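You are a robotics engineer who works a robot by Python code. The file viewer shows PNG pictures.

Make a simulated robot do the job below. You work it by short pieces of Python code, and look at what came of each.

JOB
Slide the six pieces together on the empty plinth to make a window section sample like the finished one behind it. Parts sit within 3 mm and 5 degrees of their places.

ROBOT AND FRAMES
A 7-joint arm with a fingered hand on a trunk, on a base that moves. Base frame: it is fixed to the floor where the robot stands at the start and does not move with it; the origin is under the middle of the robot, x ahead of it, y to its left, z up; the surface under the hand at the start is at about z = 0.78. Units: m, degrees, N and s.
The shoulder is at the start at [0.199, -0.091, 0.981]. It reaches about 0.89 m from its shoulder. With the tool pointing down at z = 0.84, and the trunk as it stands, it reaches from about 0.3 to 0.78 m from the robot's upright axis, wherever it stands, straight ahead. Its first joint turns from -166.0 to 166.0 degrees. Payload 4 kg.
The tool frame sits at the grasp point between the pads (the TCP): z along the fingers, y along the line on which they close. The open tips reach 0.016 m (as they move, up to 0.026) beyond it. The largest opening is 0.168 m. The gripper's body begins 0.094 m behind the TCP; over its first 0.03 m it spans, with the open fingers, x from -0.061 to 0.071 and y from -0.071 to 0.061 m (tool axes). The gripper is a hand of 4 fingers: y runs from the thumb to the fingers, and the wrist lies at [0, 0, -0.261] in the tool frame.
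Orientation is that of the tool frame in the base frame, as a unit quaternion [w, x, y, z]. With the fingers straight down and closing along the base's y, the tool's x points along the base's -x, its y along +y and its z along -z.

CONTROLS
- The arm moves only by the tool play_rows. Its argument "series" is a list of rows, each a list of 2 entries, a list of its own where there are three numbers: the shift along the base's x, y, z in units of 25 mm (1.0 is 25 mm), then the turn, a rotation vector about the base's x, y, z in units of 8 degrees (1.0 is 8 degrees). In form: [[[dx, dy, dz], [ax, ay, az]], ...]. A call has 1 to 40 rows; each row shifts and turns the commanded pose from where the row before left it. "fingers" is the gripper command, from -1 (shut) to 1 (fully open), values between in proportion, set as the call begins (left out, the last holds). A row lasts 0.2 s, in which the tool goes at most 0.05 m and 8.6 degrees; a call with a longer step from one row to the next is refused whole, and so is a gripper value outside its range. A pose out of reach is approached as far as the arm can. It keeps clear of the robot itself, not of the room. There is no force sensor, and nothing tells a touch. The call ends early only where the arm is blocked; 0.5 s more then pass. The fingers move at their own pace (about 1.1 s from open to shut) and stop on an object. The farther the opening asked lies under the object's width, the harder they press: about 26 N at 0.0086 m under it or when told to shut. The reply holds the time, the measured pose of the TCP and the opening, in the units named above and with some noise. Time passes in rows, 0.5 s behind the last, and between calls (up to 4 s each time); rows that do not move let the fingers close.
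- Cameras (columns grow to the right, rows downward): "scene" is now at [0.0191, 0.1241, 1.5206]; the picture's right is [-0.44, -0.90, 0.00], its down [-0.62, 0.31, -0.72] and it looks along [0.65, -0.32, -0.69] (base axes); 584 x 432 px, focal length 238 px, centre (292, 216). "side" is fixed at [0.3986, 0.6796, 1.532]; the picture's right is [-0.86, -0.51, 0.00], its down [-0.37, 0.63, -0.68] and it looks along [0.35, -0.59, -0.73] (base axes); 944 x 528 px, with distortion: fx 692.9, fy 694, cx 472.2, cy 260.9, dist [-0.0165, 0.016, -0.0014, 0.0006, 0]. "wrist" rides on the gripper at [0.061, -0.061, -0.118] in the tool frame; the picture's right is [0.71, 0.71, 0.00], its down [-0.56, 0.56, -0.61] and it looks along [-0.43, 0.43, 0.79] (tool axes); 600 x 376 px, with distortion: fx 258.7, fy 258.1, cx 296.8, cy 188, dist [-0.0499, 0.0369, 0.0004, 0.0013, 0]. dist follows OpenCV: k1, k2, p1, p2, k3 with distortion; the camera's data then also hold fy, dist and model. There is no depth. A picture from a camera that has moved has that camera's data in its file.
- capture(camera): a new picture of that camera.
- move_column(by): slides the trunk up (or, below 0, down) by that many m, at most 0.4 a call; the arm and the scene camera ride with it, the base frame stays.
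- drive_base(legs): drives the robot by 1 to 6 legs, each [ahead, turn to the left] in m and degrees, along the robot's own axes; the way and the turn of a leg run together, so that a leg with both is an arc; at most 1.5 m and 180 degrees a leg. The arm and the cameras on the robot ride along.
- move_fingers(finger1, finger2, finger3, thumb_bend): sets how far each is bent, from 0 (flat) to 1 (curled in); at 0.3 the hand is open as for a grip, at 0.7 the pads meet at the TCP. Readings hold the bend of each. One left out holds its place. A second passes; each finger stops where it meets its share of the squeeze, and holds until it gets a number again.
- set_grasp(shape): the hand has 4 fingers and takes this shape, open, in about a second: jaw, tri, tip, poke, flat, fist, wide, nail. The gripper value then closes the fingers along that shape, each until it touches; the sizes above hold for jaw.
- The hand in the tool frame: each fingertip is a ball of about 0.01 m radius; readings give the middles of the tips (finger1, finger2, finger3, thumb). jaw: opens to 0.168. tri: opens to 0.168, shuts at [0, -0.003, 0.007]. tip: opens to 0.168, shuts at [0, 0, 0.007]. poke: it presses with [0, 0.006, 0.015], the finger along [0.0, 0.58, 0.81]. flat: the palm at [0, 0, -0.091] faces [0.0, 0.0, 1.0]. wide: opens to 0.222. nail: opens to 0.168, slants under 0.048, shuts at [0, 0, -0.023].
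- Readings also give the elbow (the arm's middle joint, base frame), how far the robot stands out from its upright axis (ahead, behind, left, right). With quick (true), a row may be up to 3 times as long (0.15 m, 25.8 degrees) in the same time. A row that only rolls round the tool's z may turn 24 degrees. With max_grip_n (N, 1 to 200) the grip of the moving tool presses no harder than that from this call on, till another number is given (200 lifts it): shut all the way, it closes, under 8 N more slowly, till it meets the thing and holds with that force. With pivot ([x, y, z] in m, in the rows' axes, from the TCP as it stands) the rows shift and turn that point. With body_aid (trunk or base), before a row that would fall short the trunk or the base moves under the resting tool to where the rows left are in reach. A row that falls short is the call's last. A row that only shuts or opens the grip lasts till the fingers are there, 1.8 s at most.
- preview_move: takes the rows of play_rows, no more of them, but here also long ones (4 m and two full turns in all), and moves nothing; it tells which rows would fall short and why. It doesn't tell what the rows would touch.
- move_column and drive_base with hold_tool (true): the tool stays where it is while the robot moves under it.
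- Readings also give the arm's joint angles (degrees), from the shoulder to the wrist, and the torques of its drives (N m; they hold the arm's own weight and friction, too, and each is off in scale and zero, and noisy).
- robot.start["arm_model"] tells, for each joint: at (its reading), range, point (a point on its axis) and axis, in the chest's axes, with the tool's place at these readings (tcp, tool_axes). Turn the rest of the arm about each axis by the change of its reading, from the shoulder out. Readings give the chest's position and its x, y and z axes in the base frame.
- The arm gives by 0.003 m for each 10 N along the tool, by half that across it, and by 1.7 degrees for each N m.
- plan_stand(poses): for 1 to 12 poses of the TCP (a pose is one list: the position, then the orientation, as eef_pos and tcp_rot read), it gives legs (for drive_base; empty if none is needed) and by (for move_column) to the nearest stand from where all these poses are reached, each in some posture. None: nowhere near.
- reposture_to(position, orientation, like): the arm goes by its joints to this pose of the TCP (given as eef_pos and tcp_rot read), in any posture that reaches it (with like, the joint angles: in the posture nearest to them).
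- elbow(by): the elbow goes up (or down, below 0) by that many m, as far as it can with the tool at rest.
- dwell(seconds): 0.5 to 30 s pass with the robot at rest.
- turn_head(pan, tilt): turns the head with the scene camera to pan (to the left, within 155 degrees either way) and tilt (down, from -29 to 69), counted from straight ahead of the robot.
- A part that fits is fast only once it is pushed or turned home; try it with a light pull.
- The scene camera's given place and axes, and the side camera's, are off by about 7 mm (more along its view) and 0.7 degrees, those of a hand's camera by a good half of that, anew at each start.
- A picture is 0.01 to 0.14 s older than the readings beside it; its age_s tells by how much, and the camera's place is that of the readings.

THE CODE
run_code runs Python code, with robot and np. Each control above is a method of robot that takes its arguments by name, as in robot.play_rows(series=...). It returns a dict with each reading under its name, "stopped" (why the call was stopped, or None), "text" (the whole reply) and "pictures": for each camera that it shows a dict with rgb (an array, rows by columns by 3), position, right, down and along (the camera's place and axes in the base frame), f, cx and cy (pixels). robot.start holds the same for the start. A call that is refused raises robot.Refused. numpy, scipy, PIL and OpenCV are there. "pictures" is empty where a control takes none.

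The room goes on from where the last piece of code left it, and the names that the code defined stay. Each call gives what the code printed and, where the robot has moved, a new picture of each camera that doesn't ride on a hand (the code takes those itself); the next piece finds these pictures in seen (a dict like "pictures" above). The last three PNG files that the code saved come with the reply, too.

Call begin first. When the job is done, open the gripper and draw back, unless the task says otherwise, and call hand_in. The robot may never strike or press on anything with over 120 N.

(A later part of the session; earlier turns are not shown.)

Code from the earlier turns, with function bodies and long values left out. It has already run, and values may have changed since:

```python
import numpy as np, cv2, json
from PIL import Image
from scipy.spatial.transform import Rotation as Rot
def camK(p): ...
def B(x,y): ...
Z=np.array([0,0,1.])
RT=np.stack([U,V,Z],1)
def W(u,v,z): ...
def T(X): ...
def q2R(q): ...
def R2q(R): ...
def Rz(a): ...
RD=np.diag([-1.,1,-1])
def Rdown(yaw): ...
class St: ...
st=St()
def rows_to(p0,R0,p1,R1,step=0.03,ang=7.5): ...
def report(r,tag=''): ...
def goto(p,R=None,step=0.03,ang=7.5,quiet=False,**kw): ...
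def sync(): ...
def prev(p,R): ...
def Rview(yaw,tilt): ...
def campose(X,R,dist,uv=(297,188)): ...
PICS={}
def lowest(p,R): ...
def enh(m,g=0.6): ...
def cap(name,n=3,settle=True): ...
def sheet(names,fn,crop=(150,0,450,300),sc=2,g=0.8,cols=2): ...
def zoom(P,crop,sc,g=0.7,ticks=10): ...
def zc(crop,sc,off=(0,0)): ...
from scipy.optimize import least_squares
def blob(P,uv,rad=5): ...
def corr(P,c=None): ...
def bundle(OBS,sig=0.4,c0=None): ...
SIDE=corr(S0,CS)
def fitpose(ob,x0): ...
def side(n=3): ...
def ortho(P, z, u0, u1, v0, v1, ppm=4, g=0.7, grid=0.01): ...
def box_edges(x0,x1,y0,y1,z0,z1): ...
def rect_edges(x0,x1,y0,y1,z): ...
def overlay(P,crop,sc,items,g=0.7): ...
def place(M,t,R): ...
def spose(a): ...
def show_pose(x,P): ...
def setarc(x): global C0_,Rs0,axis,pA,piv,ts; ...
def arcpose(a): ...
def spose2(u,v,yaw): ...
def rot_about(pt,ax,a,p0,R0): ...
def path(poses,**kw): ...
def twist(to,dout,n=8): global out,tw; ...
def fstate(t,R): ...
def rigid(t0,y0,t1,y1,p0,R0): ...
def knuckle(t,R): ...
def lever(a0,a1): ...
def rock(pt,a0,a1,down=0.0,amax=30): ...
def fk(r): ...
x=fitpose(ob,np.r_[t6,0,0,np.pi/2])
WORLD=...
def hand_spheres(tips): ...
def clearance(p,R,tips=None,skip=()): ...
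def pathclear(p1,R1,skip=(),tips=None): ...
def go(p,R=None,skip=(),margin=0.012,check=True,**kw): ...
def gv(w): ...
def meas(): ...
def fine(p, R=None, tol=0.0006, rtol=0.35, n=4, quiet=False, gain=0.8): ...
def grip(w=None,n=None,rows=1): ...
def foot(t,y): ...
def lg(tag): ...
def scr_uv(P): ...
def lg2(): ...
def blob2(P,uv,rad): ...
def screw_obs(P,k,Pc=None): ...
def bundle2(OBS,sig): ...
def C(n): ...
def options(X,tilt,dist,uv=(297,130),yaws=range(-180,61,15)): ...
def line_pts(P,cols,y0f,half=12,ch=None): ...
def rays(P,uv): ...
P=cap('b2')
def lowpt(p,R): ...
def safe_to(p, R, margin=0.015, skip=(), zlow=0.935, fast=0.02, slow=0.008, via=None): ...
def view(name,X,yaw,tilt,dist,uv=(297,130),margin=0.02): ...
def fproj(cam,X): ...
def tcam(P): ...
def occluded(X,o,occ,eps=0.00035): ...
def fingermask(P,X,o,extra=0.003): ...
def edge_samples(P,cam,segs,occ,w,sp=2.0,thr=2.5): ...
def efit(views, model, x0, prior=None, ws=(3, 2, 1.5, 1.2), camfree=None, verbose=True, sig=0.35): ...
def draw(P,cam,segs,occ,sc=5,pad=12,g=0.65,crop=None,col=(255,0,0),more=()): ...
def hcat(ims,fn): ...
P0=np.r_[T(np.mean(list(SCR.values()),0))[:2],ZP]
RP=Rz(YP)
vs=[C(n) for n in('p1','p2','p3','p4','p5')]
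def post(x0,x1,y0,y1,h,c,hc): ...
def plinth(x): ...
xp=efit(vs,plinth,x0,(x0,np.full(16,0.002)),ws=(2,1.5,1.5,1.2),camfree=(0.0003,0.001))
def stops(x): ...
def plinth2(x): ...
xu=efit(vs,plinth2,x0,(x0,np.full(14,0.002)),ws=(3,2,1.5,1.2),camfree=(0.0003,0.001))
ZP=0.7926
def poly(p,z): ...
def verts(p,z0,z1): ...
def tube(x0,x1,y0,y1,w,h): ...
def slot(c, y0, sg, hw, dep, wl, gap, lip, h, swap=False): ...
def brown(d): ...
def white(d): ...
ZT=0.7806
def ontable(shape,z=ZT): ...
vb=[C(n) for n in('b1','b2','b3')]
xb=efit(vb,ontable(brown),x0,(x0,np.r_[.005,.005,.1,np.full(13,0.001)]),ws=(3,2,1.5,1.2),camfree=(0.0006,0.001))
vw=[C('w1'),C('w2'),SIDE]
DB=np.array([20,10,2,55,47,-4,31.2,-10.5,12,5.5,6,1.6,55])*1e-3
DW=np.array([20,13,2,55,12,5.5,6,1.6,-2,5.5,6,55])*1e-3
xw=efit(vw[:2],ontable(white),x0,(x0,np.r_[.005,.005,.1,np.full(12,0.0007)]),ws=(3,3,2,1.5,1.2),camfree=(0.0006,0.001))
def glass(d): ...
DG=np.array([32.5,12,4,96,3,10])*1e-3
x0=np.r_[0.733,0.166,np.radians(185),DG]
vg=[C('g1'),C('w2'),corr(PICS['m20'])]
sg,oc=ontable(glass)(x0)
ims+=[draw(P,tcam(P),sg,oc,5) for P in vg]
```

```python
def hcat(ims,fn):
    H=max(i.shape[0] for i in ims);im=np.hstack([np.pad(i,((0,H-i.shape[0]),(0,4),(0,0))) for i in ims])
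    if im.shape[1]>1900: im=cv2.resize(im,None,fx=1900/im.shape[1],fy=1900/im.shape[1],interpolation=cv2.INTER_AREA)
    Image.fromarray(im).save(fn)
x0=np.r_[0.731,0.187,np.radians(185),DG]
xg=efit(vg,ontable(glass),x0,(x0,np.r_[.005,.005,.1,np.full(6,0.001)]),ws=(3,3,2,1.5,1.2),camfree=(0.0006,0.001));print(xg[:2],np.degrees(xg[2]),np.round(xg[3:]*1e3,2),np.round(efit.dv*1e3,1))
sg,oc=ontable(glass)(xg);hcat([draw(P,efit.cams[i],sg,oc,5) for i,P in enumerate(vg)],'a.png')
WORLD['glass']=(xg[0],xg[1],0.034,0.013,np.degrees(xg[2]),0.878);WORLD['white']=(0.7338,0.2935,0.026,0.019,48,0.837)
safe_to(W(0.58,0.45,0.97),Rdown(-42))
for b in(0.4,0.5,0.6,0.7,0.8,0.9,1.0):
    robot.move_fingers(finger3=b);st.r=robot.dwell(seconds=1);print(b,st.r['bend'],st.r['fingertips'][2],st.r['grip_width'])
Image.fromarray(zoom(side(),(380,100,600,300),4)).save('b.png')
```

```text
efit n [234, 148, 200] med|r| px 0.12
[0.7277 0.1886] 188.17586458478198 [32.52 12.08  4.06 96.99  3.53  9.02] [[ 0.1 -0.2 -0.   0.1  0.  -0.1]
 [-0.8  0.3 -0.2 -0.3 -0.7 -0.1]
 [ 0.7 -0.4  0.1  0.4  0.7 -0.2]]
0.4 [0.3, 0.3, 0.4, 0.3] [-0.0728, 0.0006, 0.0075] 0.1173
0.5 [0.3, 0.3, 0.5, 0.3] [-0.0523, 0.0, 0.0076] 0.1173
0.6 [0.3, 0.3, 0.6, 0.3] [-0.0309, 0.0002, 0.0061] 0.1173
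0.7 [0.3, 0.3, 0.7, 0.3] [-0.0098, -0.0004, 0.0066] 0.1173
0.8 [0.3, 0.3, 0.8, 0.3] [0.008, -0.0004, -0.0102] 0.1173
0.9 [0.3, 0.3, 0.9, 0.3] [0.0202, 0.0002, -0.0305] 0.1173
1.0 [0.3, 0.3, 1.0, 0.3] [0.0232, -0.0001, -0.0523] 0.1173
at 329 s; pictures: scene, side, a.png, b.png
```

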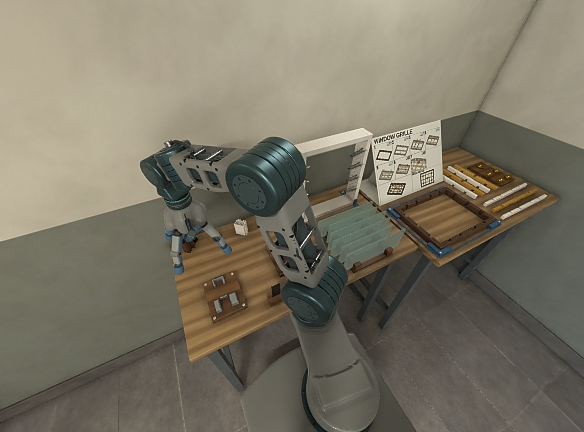

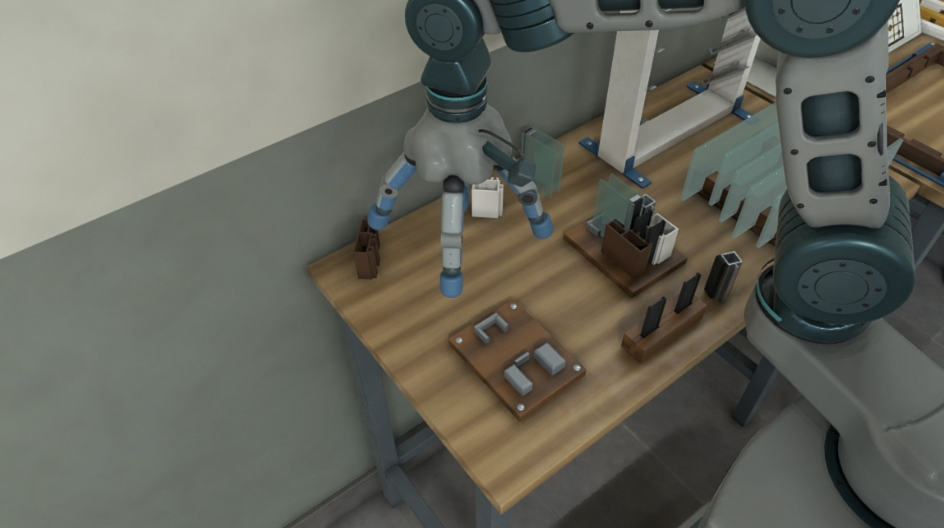

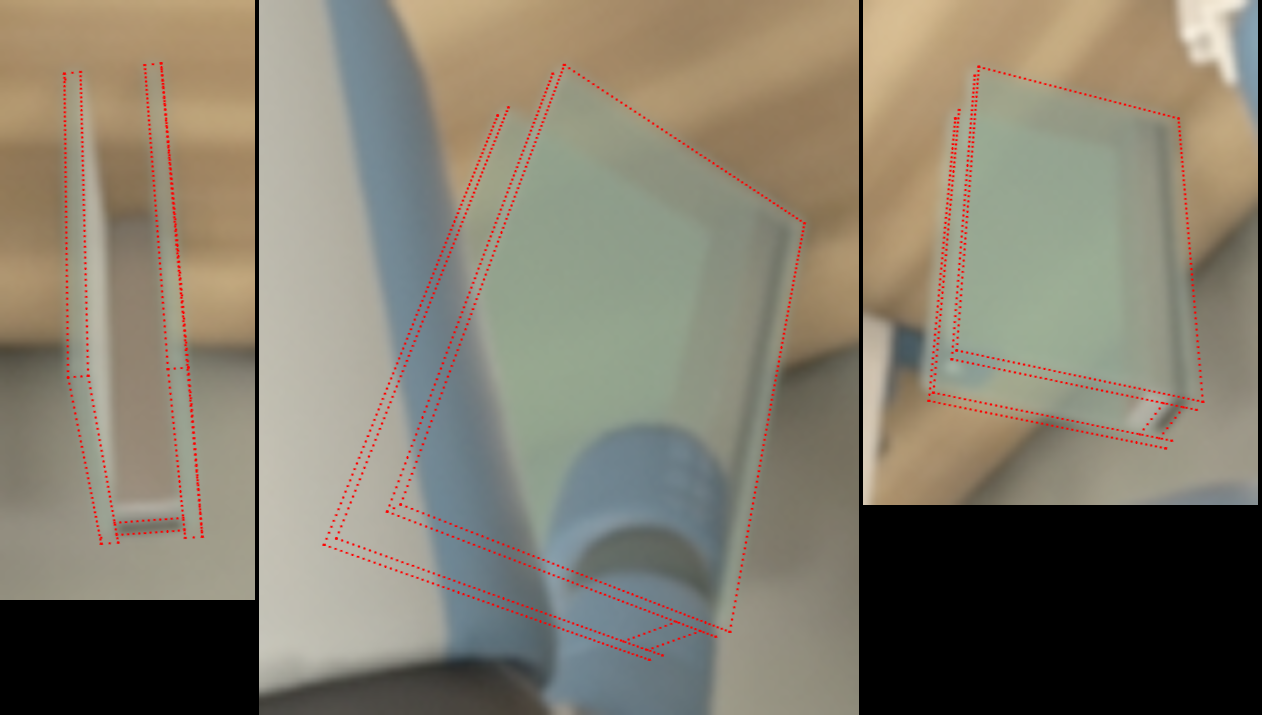

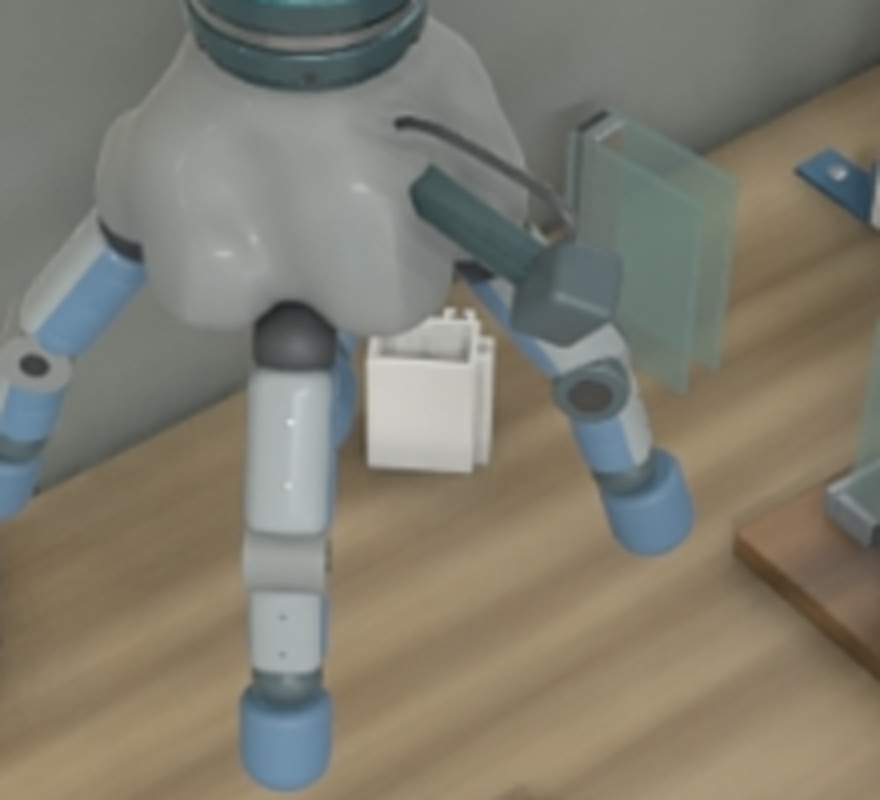

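```python
def fingers(**kw):
    robot.move_fingers(**kw);st.r=robot.dwell(seconds=1.0);print('bend',st.r['bend'],'tips',st.r['fingertips'][1],st.r['fingertips'][3],st.r['grip_width'])
fingers(finger2=0.55,thumb_bend=0.55)
def Ry(a): return Rot.from_euler('y',a,degrees=True).as_matrix()
def Rx(a): return Rot.from_euler('x',a,degrees=True).as_matrix()
def grasp_pose(t,Rp,c,Rrel):
    # c: point between the tip centres in the part frame; Rrel: tool axes in the part frame
    R=RT@Rp@Rrel;return RT@(t+Rp@np.array(c))-R[:,2]*0.0065,R
RrelB=Ry(-10)@RD;cB=[0,-0.0018,0.041]
tB=np.array([xb[0],xb[1],ZT]);RB_=Rz(np.degrees(xb[2]))
pg,Rg=grasp_pose(tB,RB_,cB,RrelB);print(T(pg),T(Rg[:,2]),clearance(pg,Rg))
TB=P0+RP@np.array([-0.0344,0.0268,0]);TB[2]=ZP;TW=P0+RP@np.array([-0.03445,-0.0241,0]);TW[2]=ZP
pi_,Ri=grasp_pose(TB,RP,cB,RrelB);print(T(pi_),prev(pi_,Ri))
safe_to(pg+Z*0.045,Rg,margin=0.012)
P=corr(cap('b4'));x0=np.r_[xb[:3],DB]
x=efit([P],ontable(brown),x0,(x0,np.r_[.005,.005,.1,np.full(13,1e-5)]));print(x[:2],np.degrees(x[2]))
sg,oc=ontable(brown)(x);hcat([draw(P,tcam(P),sg,oc,3,crop=(130,0,470,300))],'a.png')
```

```text
bend [0.3, 0.52, 1.0, 0.55] tips [-0.0002, 0.0467, 0.0087] [-0.0004, -0.0409, 0.0072] 0.0872
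[0.7426 0.5028 0.828 ] [ 0.129  -0.1162 -0.9848] {'table': np.float64(0.013466436726417074), 'wall': np.float64(0.01698640609905906), 'frame': np.float64(0.38429312149611855), 'rack': np.float64(0.4162465245998475), 'plinth': np.float64(0.12492674220199902), 'holder': np.float64(0.27692458023524386), 'bead': np.float64(0.395856022422592), 'brown': np.float64(0.012755401354875167), 'white': np.float64(0.130911202922079), 'glass': np.float64(0.24543500993248418), 'sample': np.float64(0.2189793332606978)}
[0.4535 0.4576 0.84  ] every row is in reach
fingertips at the last pose, as now bent (base frame): [[0.51, 0.285, 0.817], [0.613, 0.293, 0.831], [0.565, 0.262, 0.887], [0.58, 0.212, 0.833]]
Traceback (most recent call last):
  File "code65", line 15, in <module>
    safe_to(pg+Z*0.045,Rg,margin=0.012)
    ~~~~~~~^^^^^^^^^^^^^^^^^^^^^^^^^^^^
  File "code57", line 21, in safe_to
    go(b,R,margin=min(margin,0.012),step=fast,ang=5,quiet=True)
    ~~^^^^^^^^^^^^^^^^^^^^^^^^^^^^^^^^^^^^^^^^^^^^^^^^^^^^^^^^^
  File "code40", line 34, in go
    if not tx.startswith('every row is in reach'): raise RuntimeError(tx)
                                                   ^^^^^^^^^^^^^^^^^^^^^^
RuntimeError: would fall short: row 3 (row 3: the arm can't take that pose from this posture; short by 0.015 m and 0.0 degrees; another posture of the arm reaches the last pose; with body_aid the robot looks for a place from which the rows are in reach)
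fingertips at the last pose, as now bent (base frame): [[0.839, 0.264, 0.946], [0.916, 0.199, 0.962], [0.865, 0.211, 1.016], [0.843, 0.163, 0.961]]
at 333 s; pictures: scene, side
```

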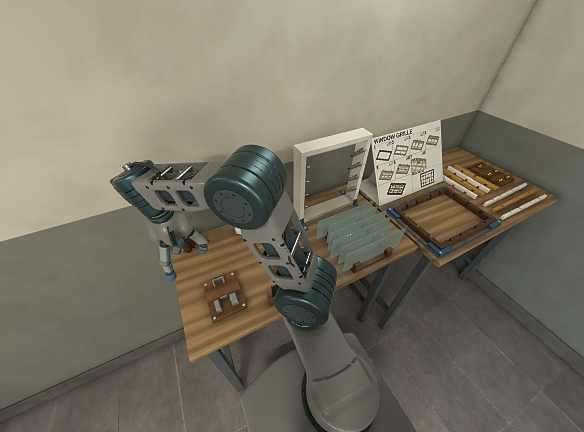

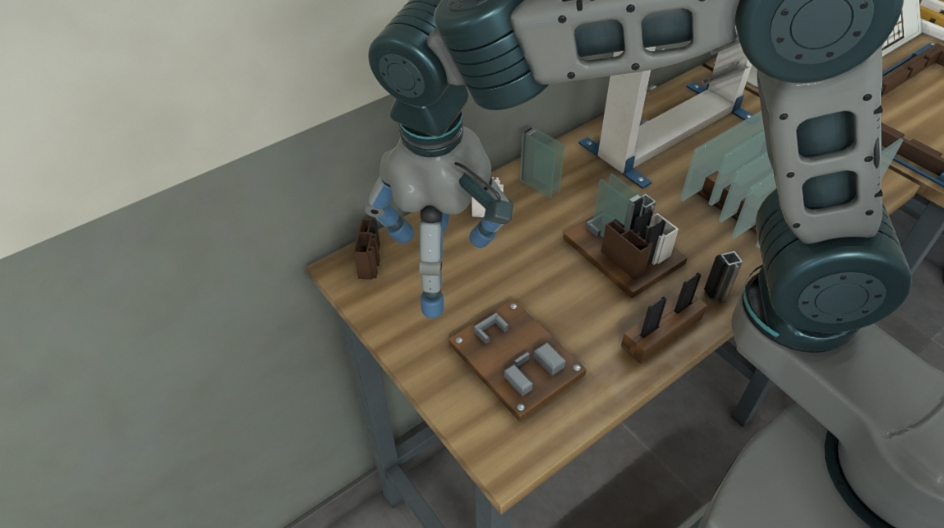

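```python
fingers(finger2=0.55);print(st.r['joint angles'],T(st.p))
go(np.r_[st.p[:2],0.905],step=0.012)
print(prev(pg+Z*0.077,Rg))
go(pg+Z*0.077,Rg,step=0.012)
go(pg+Z*0.045,Rg,step=0.008)
P=corr(cap('b4'));x0=np.r_[xb[:3],DB];print(st.r['joint angles'],st.r['bend'])
x=efit([P],ontable(brown),x0,(x0,np.r_[.005,.005,.1,np.full(13,1e-5)]));print(x[:2],np.degrees(x[2]))
sg,oc=ontable(brown)(x);hcat([draw(P,tcam(P),sg,oc,3,crop=(130,0,470,300))],'a.png')
```

```text
bend [0.3, 0.55, 1.0, 0.55] tips [-0.0001, 0.0403, 0.007] [-0.0004, -0.0409, 0.0072] 0.0872
[1.9, -48.1, 14.5, 99.4, 22.9, 63.5, -23.7] [0.58   0.4764 0.97  ]
 t 336.2 uvz [0.5808 0.4777 0.9047] err mm [ 0.8  1.3 -0.3] rot [ 0.2 -0.3  0.5] w 0.0872 stop None
every row is in reach
fingertips at the last pose, as now bent (base frame): [[0.839, 0.264, 0.883], [0.916, 0.199, 0.898], [0.865, 0.211, 0.952], [0.843, 0.163, 0.898]]
 t 339.4 uvz [0.7437 0.5036 0.9058] err mm [1.1 0.8 0.8] rot [ 0.3 -0.2  0.7] w 0.0872 stop None
 t 340.6 uvz [0.7435 0.5025 0.8729] err mm [ 0.9 -0.3 -0.1] rot [ 0.1 -0.4  0.7] w 0.0872 stop None
[-8.9, -23.2, 52.4, 57.8, 22.7, 64.7, -38.0] [0.3, 0.55, 1.0, 0.55]
efit n [431] med|r| px 0.16
[0.7435 0.5032] -42.01416750141982
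at 341 s; pictures: scene, side, a.png
```

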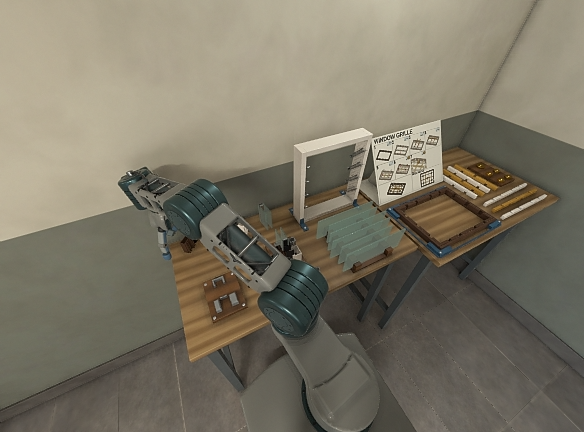

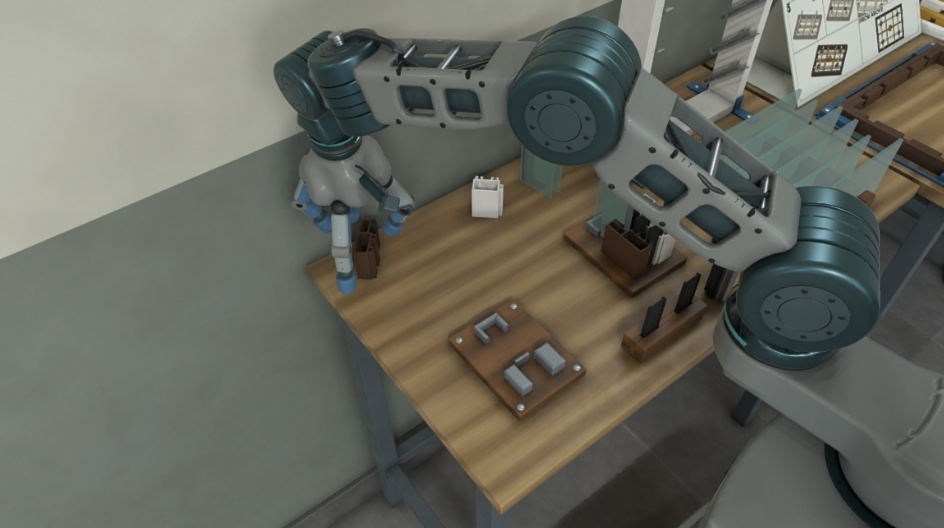

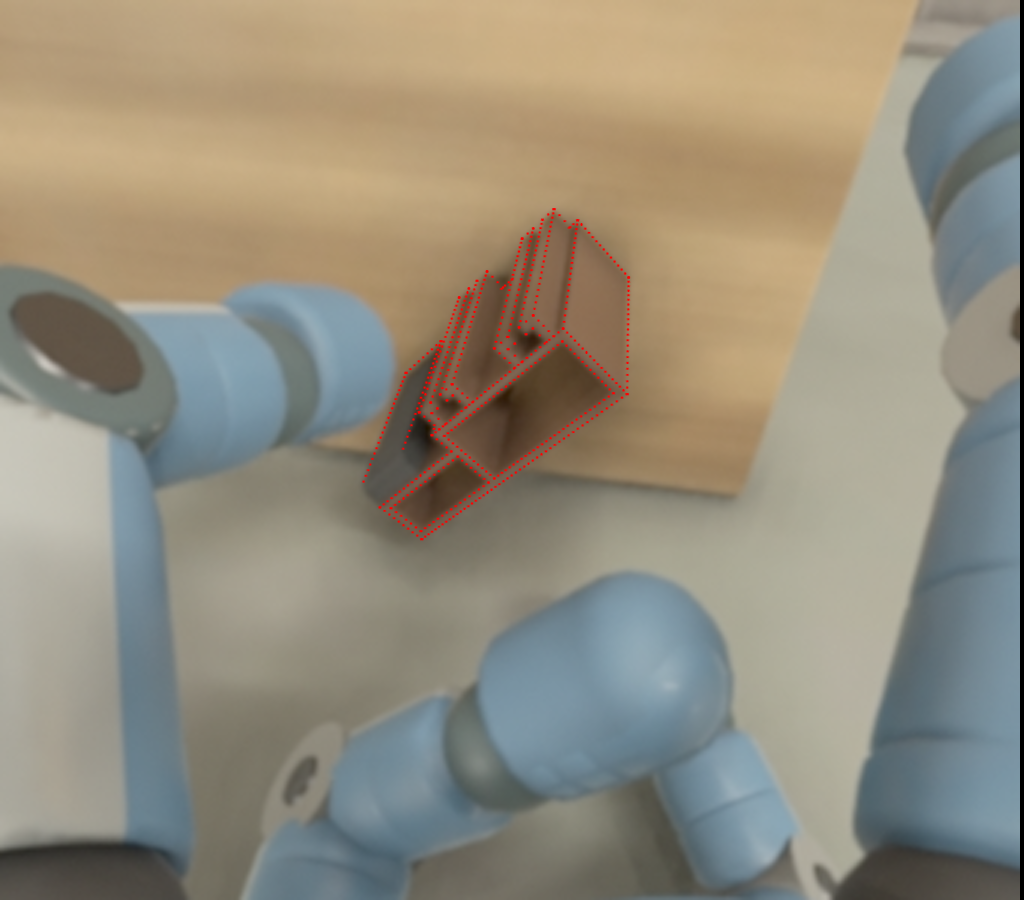

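```python
st.r=robot.dwell(seconds=0.5); report(st.r)
P=corr(cap('b4'));x0=np.r_[xb[:3],DB]
x=efit([P],ontable(brown),x0,(x0,np.r_[.005,.005,.1,np.full(13,1e-5)]));print(x[:2],np.degrees(x[2]))
assert np.linalg.norm(x[:2]-xb[:2])<0.003
pg2=pg-W(0.0008,0.0005,0)
go(pg2,Rg,step=0.005,skip=('brown',),margin=0.008)
st.r=robot.play_rows(series=[[[0,0,0],[0,0,0]]],max_grip_n=18);print(st.r['bend'])
P1=corr(cap('b5'))
fingers(finger2=0.75,thumb_bend=0.75)
P2=corr(cap('b6'))
sg,oc=ontable(brown)(np.r_[xb[:3],DB]);hcat([draw(P,tcam(P),sg,oc,3,crop=(150,40,450,300)) for P in(P1,P2)],'a.png')
```

```text
t 341.7 uvz [0.7432 0.5027 0.8732] err mm [ 0.6 -0.   0.2] rot [ 0.2 -0.3  0.7] w 0.0872 stop None
efit n [436] med|r| px 0.15
[0.7435 0.5032] -41.9839617869622
 t 344.7 uvz [0.7419 0.5025 0.8275] err mm [ 0.1  0.2 -0.5] rot [ 0.1 -0.4  0.7] w 0.0872 stop None
[0.3, 0.55, 1.0, 0.55]
bend [0.3, 0.59, 1.0, 0.72] tips [-0.0004, 0.0309, 0.0092] [0.0002, -0.0047, 0.0051] 0.0788
at 349 s; pictures: scene, side, a.png
```

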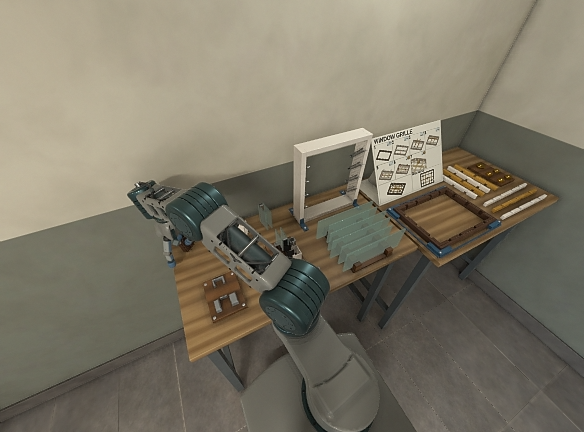

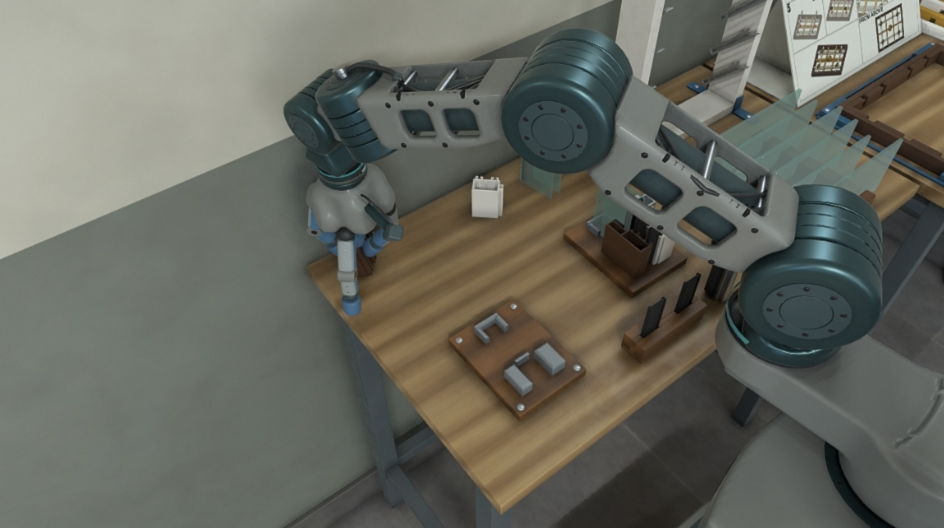

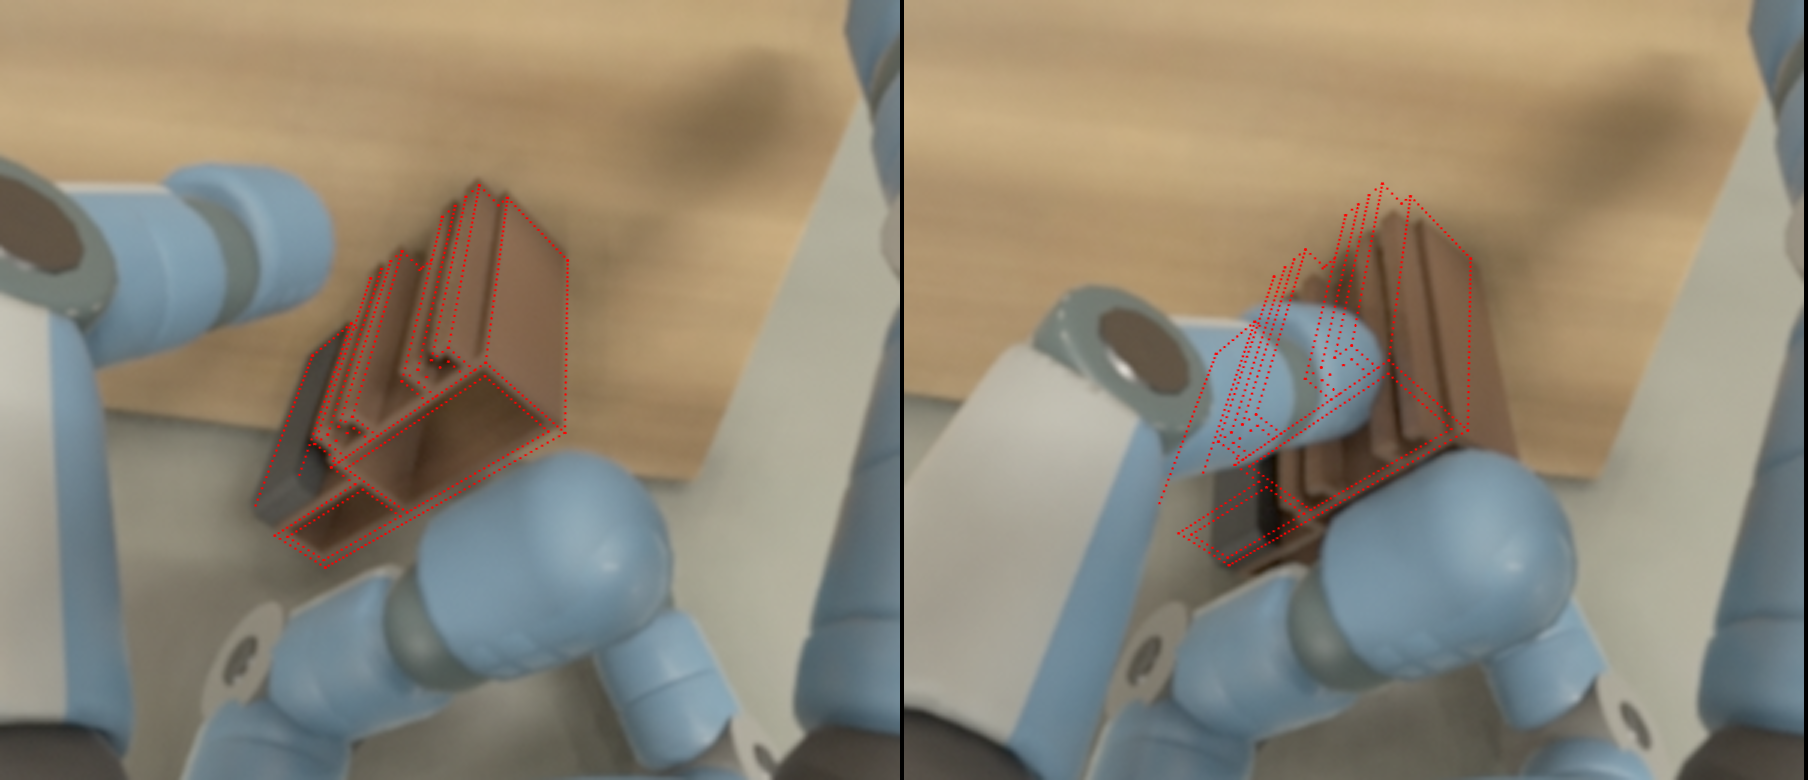

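```python
ims=[]
for b in(0.68,0.65,0.61):
    fingers(thumb_bend=b);P=corr(cap('b7',n=2));ims.append(draw(P,tcam(P),sg,oc,3,crop=(200,70,400,260)))
hcat(ims,'a.png')
```

```text
bend [0.3, 0.59, 1.0, 0.68] tips [-0.001, 0.0302, 0.0102] [-0.0006, -0.0129, 0.0074] 0.0793
bend [0.3, 0.59, 1.0, 0.65] tips [-0.001, 0.0302, 0.0102] [0.0005, -0.0197, 0.0068] 0.0809
bend [0.3, 0.59, 1.0, 0.62] tips [-0.001, 0.0302, 0.0102] [-0.0002, -0.0283, 0.0075] 0.0826
at 356 s; pictures: scene, side, a.png
```

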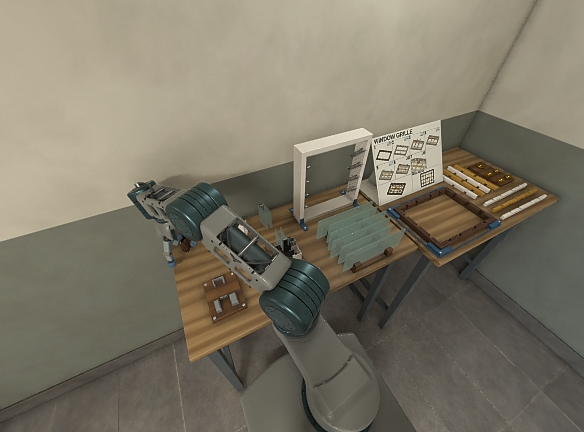

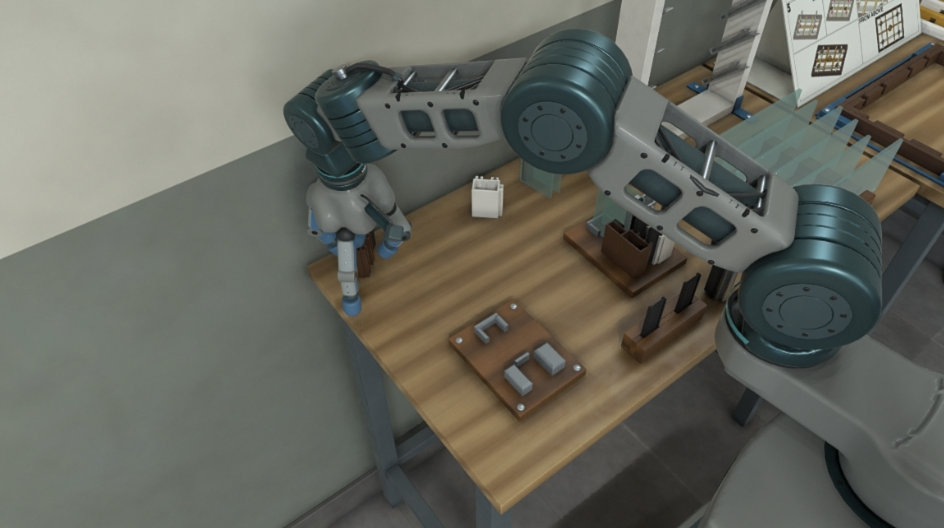

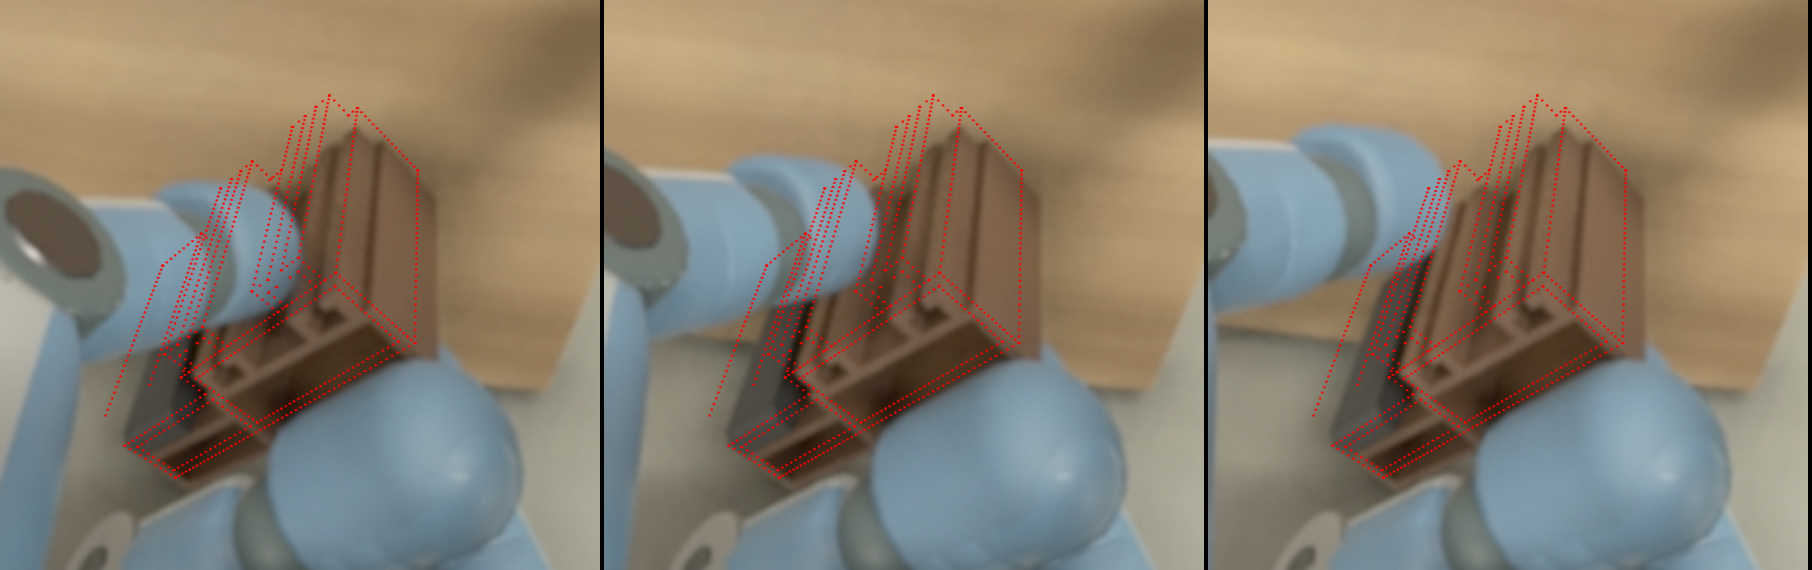

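```python
def fit_table(P,shape,D,x3,z=None,ws=(3,3,2,1.5,1.2)):
    x0=np.r_[x3,D];m=ontable(shape,ZT if z is None else z)
    x=efit(P if isinstance(P,list) else [P],m,x0,(x0,np.r_[.005,.005,.1,np.full(len(D),1e-6)]),ws=ws);print('on table',x[:2],np.degrees(x[2]).round(2));return x[:3],m(x)
x3,(sg,oc)=fit_table(P,brown,DB,np.r_[xb[:2]+0.0078*RB_[:2,1],xb[2]])
ims=[draw(P,tcam(P),sg,oc,3,crop=(200,70,400,260))]
tB=np.array([x3[0],x3[1],ZT]);RB_=Rz(np.degrees(x3[2]))
pg,Rg=grasp_pose(tB,RB_,cB,RrelB);print(T(pg-st.p),clearance(pg,Rg)['wall'])
hcat(ims,'a.png')
```

```text
efit n [402] med|r| px 0.15
on table [0.7507 0.5083] -45.37
[0.0068 0.0055 0.    ] 0.011629588046900563
at 356 s; pictures: a.png
```

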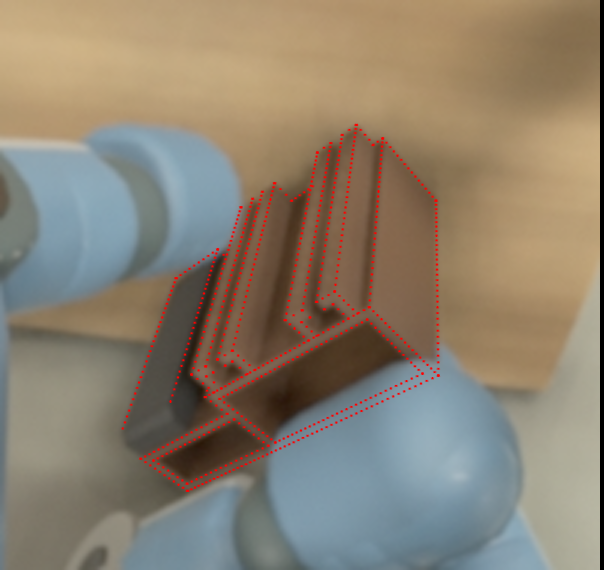

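```python
WORLD['brown']=(tB[0]+0.009,tB[1]-0.009,0.036,0.016,-45,0.84)
go(pg-W(0.0006,0.0003,0),Rg,step=0.002,skip=('brown',),margin=0.008)
fingers(finger2=0.63,thumb_bend=0.63)
if st.r['bend'][1]<0.62: fingers(finger2=0.63)
P1=corr(cap('b8',n=2))
fingers(finger2=0.66,thumb_bend=0.66)
P2=corr(cap('b8',n=2))
hcat([draw(P,tcam(P),sg,oc,3,crop=(200,70,400,260)) for P in(P1,P2)],'a.png')
```

```text
t 357.7 uvz [0.7485 0.5076 0.8272] err mm [ 0.5  0.1 -0.8] rot [ 0.2 -0.1  0.8] w 0.0826 stop None
bend [0.3, 0.63, 1.0, 0.63] tips [-0.0002, 0.0236, 0.0072] [0.0002, -0.0236, 0.0068] 0.0815
bend [0.3, 0.65, 1.0, 0.65] tips [-0.0004, 0.0202, 0.0078] [-0.0001, -0.0177, 0.0059] 0.08
at 363 s; pictures: scene, side, a.png
```

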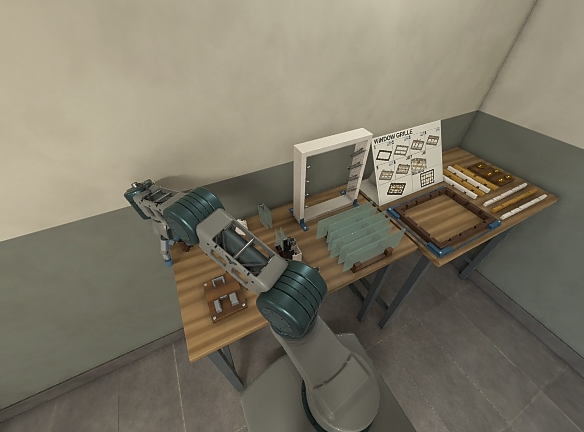

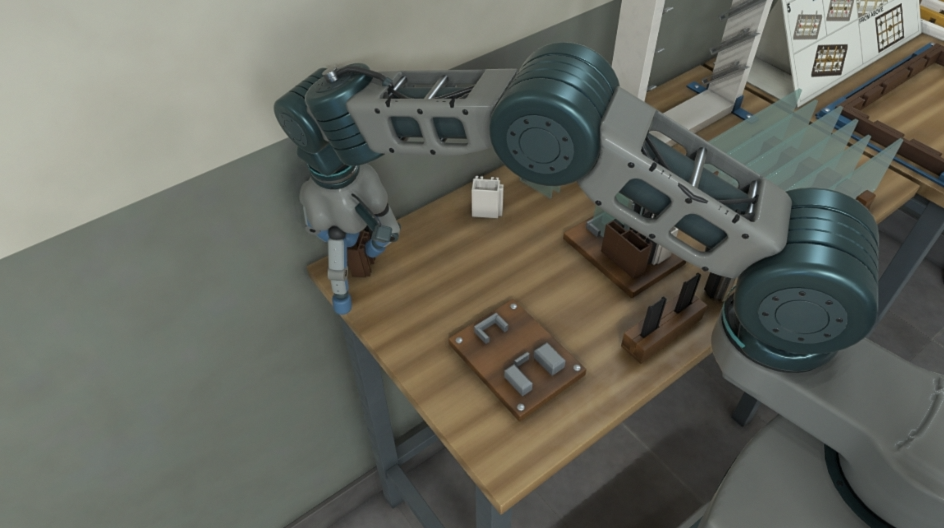

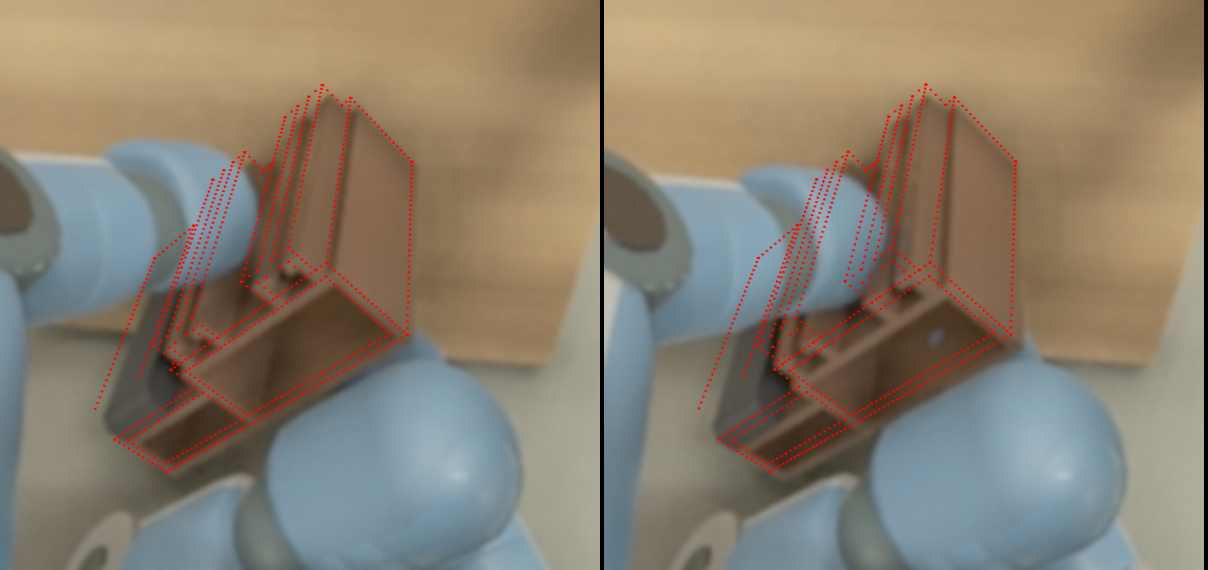

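```python
def inhand(P,shape,D,T0,ws=(4,3,2,1.5,1.2),st_=0.004,sr=0.1):
    # T0=(t,R): guess of the part in the table frame; returns refined pose
    E,B=shape(D);t0,R0=T0
    def m(x):
        R=Rot.from_rotvec(x[3:]).as_matrix()@R0;t=t0+x[:3]+(R0-R)@np.array([0,0,0.035]);return place(E,t,R),[(t,R,B)]
    x=efit(P if isinstance(P,list) else [P],m,np.zeros(6),(np.zeros(6),np.r_[np.ones(3)*st_,np.ones(3)*sr]),ws=ws);sg,oc=m(x)
    return (oc[0][0],oc[0][1]),sg,oc
def toolof(P):
    # tool pose in the table frame that goes with this picture's (corrected) camera
    K,d,R,t=tcam(P);Rt=R@RTC.T;return t-Rt@TTC,Rt
# mean camera-in-tool over all pictures (corrected)
a_=[];b_=[]
for n,Q in PICS.items():
    K,d,R,t=camK(corr(Q));a_.append(Q['Rt'].T@(t-Q['eef']));b_.append(Rot.from_matrix(Q['Rt'].T@R))
TTC=np.median(a_,0);RTC=Rot.concatenate(b_).mean().as_matrix();print(TTC,np.std(a_,0),np.degrees((Rot.concatenate(b_)*Rot.from_matrix(RTC).inv()).magnitude()).max())
def rel(A,B): return A[1].T@(B[0]-A[0]),A[1].T@B[1]
def comp(A,B): return A[0]+A[1]@B[0],A[1]@B[1]
def inv(A): return -A[1].T@A[0],A[1].T
def ang(R): return np.round(Rot.from_matrix(R).as_rotvec(degrees=True),2)
fingers(finger2=0.69,thumb_bend=0.68)
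P=corr(cap('b9'));pose,sg,oc=inhand(P,brown,DB,(tB+[0.001,0.001,0],RB_@Rx(-3)));H=rel(toolof(P),pose);print(H[0],ang(RrelB@H[1]))
ims=[draw(P,tcam(P),sg,oc,3,crop=(200,70,400,260))]
goto(st.p+Z*0.02,step=0.004);WORLD.pop('brown')
go(st.p+W(-0.06,-0.02,0.0),step=0.01,margin=0.008)
P=corr(cap('b10'));pose,sg,oc=inhand(P,brown,DB,comp(toolof(P),H));H=rel(toolof(P),pose);print(H[0],ang(RrelB@H[1]),efit.sd)
ims+=[draw(P,tcam(P),sg,oc,3,crop=(200,70,400,260))];hcat(ims,'a.png')
```

```text
[ 0.0599 -0.0584 -0.1165] [0.0012 0.001  0.0009] 0.273258244257198
bend [0.3, 0.61, 1.0, 0.69] tips [0.0003, 0.0253, 0.0118] [-0.0002, -0.0104, 0.0071] 0.0794
efit n [188] med|r| px 0.22
[0.0069 0.0011 0.0478] [-3.83 -1.82 -2.43]
 t 367.0 uvz [0.7492 0.508  0.8483] err mm [1.2 0.5 0.3] rot [ 0.3 -0.1  0.6] w 0.0794 stop None
 t 368.8 uvz [0.6887 0.4885 0.8486] err mm [0.7 1.  0.6] rot [ 0.2 -0.3  0.7] w 0.0794 stop None
efit n [193] med|r| px 0.27
[0.0082 0.0007 0.047 ] [-4.43 -0.46 -3.81] [0.0005 0.0001 0.0004 0.005  0.007  0.0071]
at 369 s; pictures: scene, side, a.png
```

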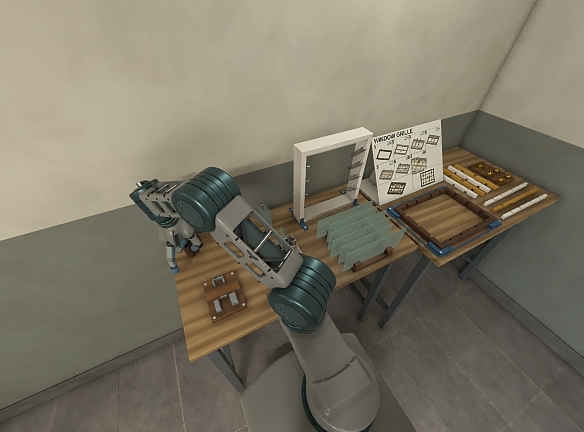

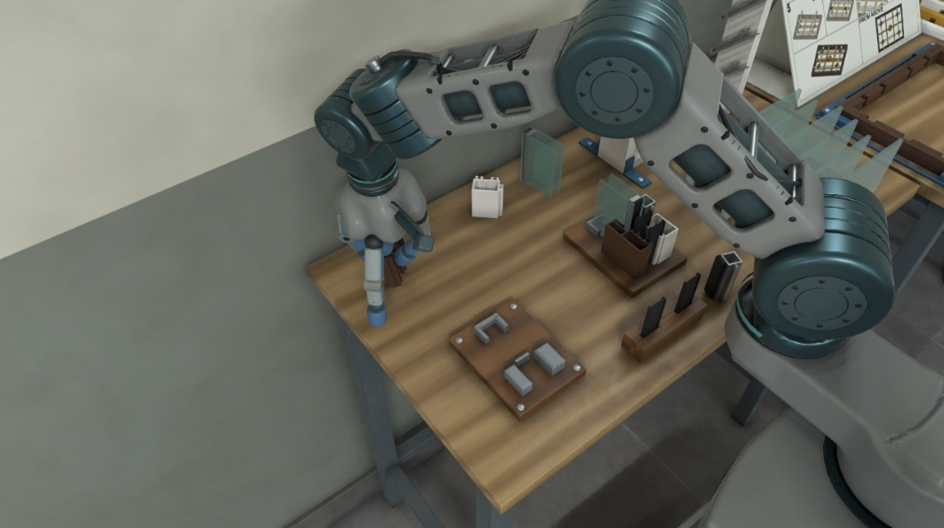

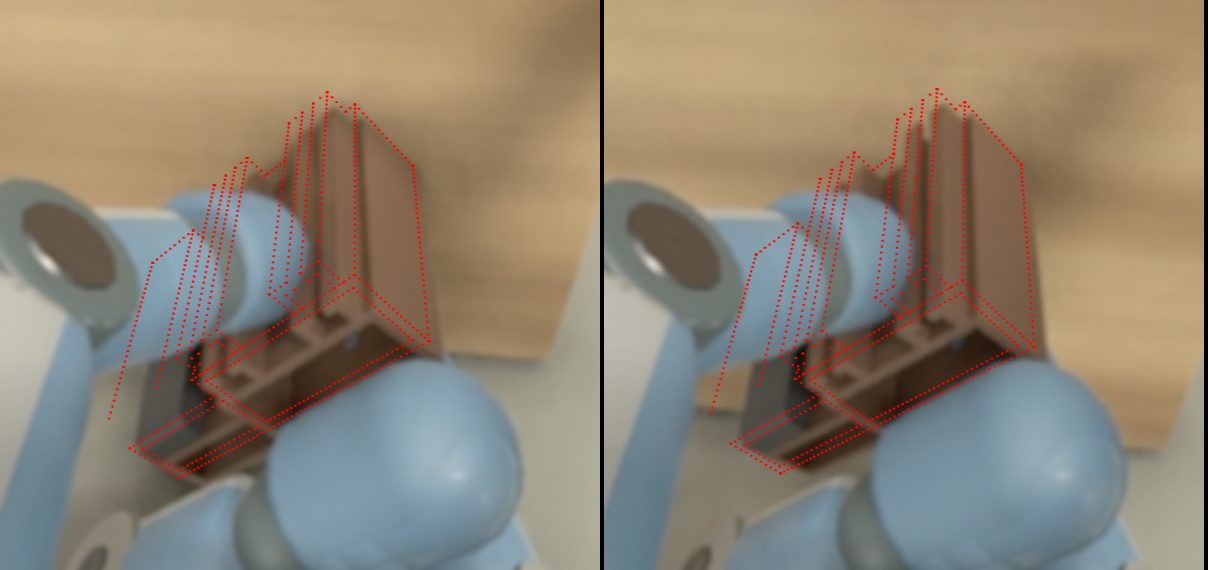

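```python
def score(P,sg,oc):
    idx,fr,q,nn,wt=edge_samples(P,tcam(P),sg,oc,1.2)
    if len(idx)==0: return 0
    d=((fproj(tcam(P),sg[idx,0]+(sg[idx,1]-sg[idx,0])*fr[:,None])-q)*nn).sum(1);return (wt*np.exp(-0.5*(d/0.4)**2)).sum()
import io,contextlib
def multi(P,shape,D,guesses,top=4,**kw):
    res=[]
    for g in guesses:
        with contextlib.redirect_stdout(io.StringIO()): pose,sg,oc=inhand(P,shape,D,g,**kw)
        res.append((sum(score(Q,sg,oc) for Q in (P if isinstance(P,list) else [P])),pose,sg,oc))
    res.sort(key=lambda r_:-r_[0]);print('scores',[round(r_[0]) for r_ in res[:top+3]]);return res[0][1:]
tl=toolof(P);gs=[]
for a in(-6,-10,-14):
    for yw in(-6,-2):
        for dy in(0.004,0.007):
            Rp=tl[1]@RrelB.T@Rx(a)@Rz(yw);c=tl[0]+tl[1]@np.array([0,dy,0.008]);gs.append((c-Rp@np.array([0,0,0.041]),Rp))
pose,sg,oc=multi(P,brown,DB,gs,ws=(3,2,1.5,1.2));H=rel(tl,pose);print(H[0],ang(RrelB@H[1]),pose[0])
hcat([draw(P,tcam(P),sg,oc,4,crop=(200,70,400,260))],'a.png')
```

```text
scores [134, 104, 86, 85, 81, 80, 75]
[0.0078 0.0042 0.0484] [-6.12 -0.2  -2.54] [0.694  0.4909 0.7982]
at 369 s; pictures: a.png
```

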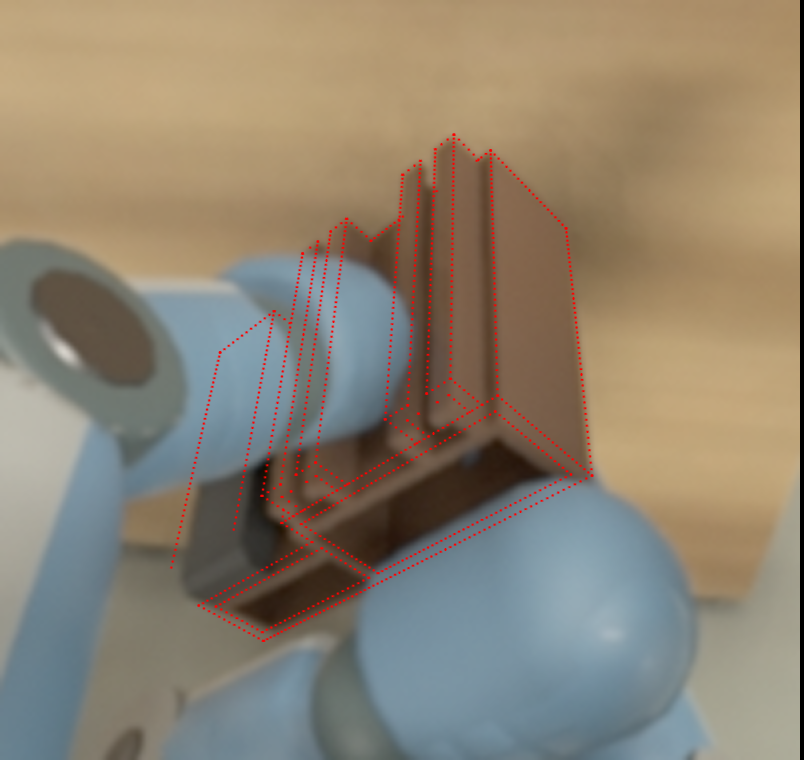

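```python
def pnp(P,pts,T0):
    t0,R0=T0;X=np.array([p for p,_ in pts])*1e-3;uv=np.array([u for _,u in pts]);cam=tcam(P)
    def f(x): return np.r_[(fproj(cam,place(X,t0+x[:3],Rot.from_rotvec(x[3:]).as_matrix()@R0))-uv).ravel(),x[:3]/0.01,x[3:]/0.3]
    o=least_squares(f,np.zeros(6),x_scale=1e-3);print('pnp',np.round(o.fun[:-6],1));return t0+o.x[:3],Rot.from_rotvec(o.x[3:]).as_matrix()@R0
z4=zc((200,70),4)
g=pnp(P,[((-20,-10,0),z4(491,152)),((-20,10,0),z4(567,228)),((-17.5,-16,0),z4(454,135)),((-20,-10,55),z4(497,428)),((20,-10,55),z4(292,545)),((47,-4,55),z4(212,616))],pose)
pose,sg,oc=inhand(P,brown,DB,g,ws=(2,1.5,1.2));H=rel(tl,pose);print(score(P,sg,oc),H[0],ang(RrelB@H[1]),pose[0])
hcat([draw(P,tcam(P),sg,oc,4,crop=(200,70,400,260))],'a.png')
```

```text
pnp [-0.2  0.1  0.6 -0.7 -0.4  0.8  0.4  0.  -0.6 -0.4  0.1  0. ]
efit n [330] med|r| px 0.15
207.81222441138837 [0.0084 0.0037 0.0479] [-9.42  2.36 -1.82] [0.6932 0.4911 0.7986]
at 369 s; pictures: a.png
```

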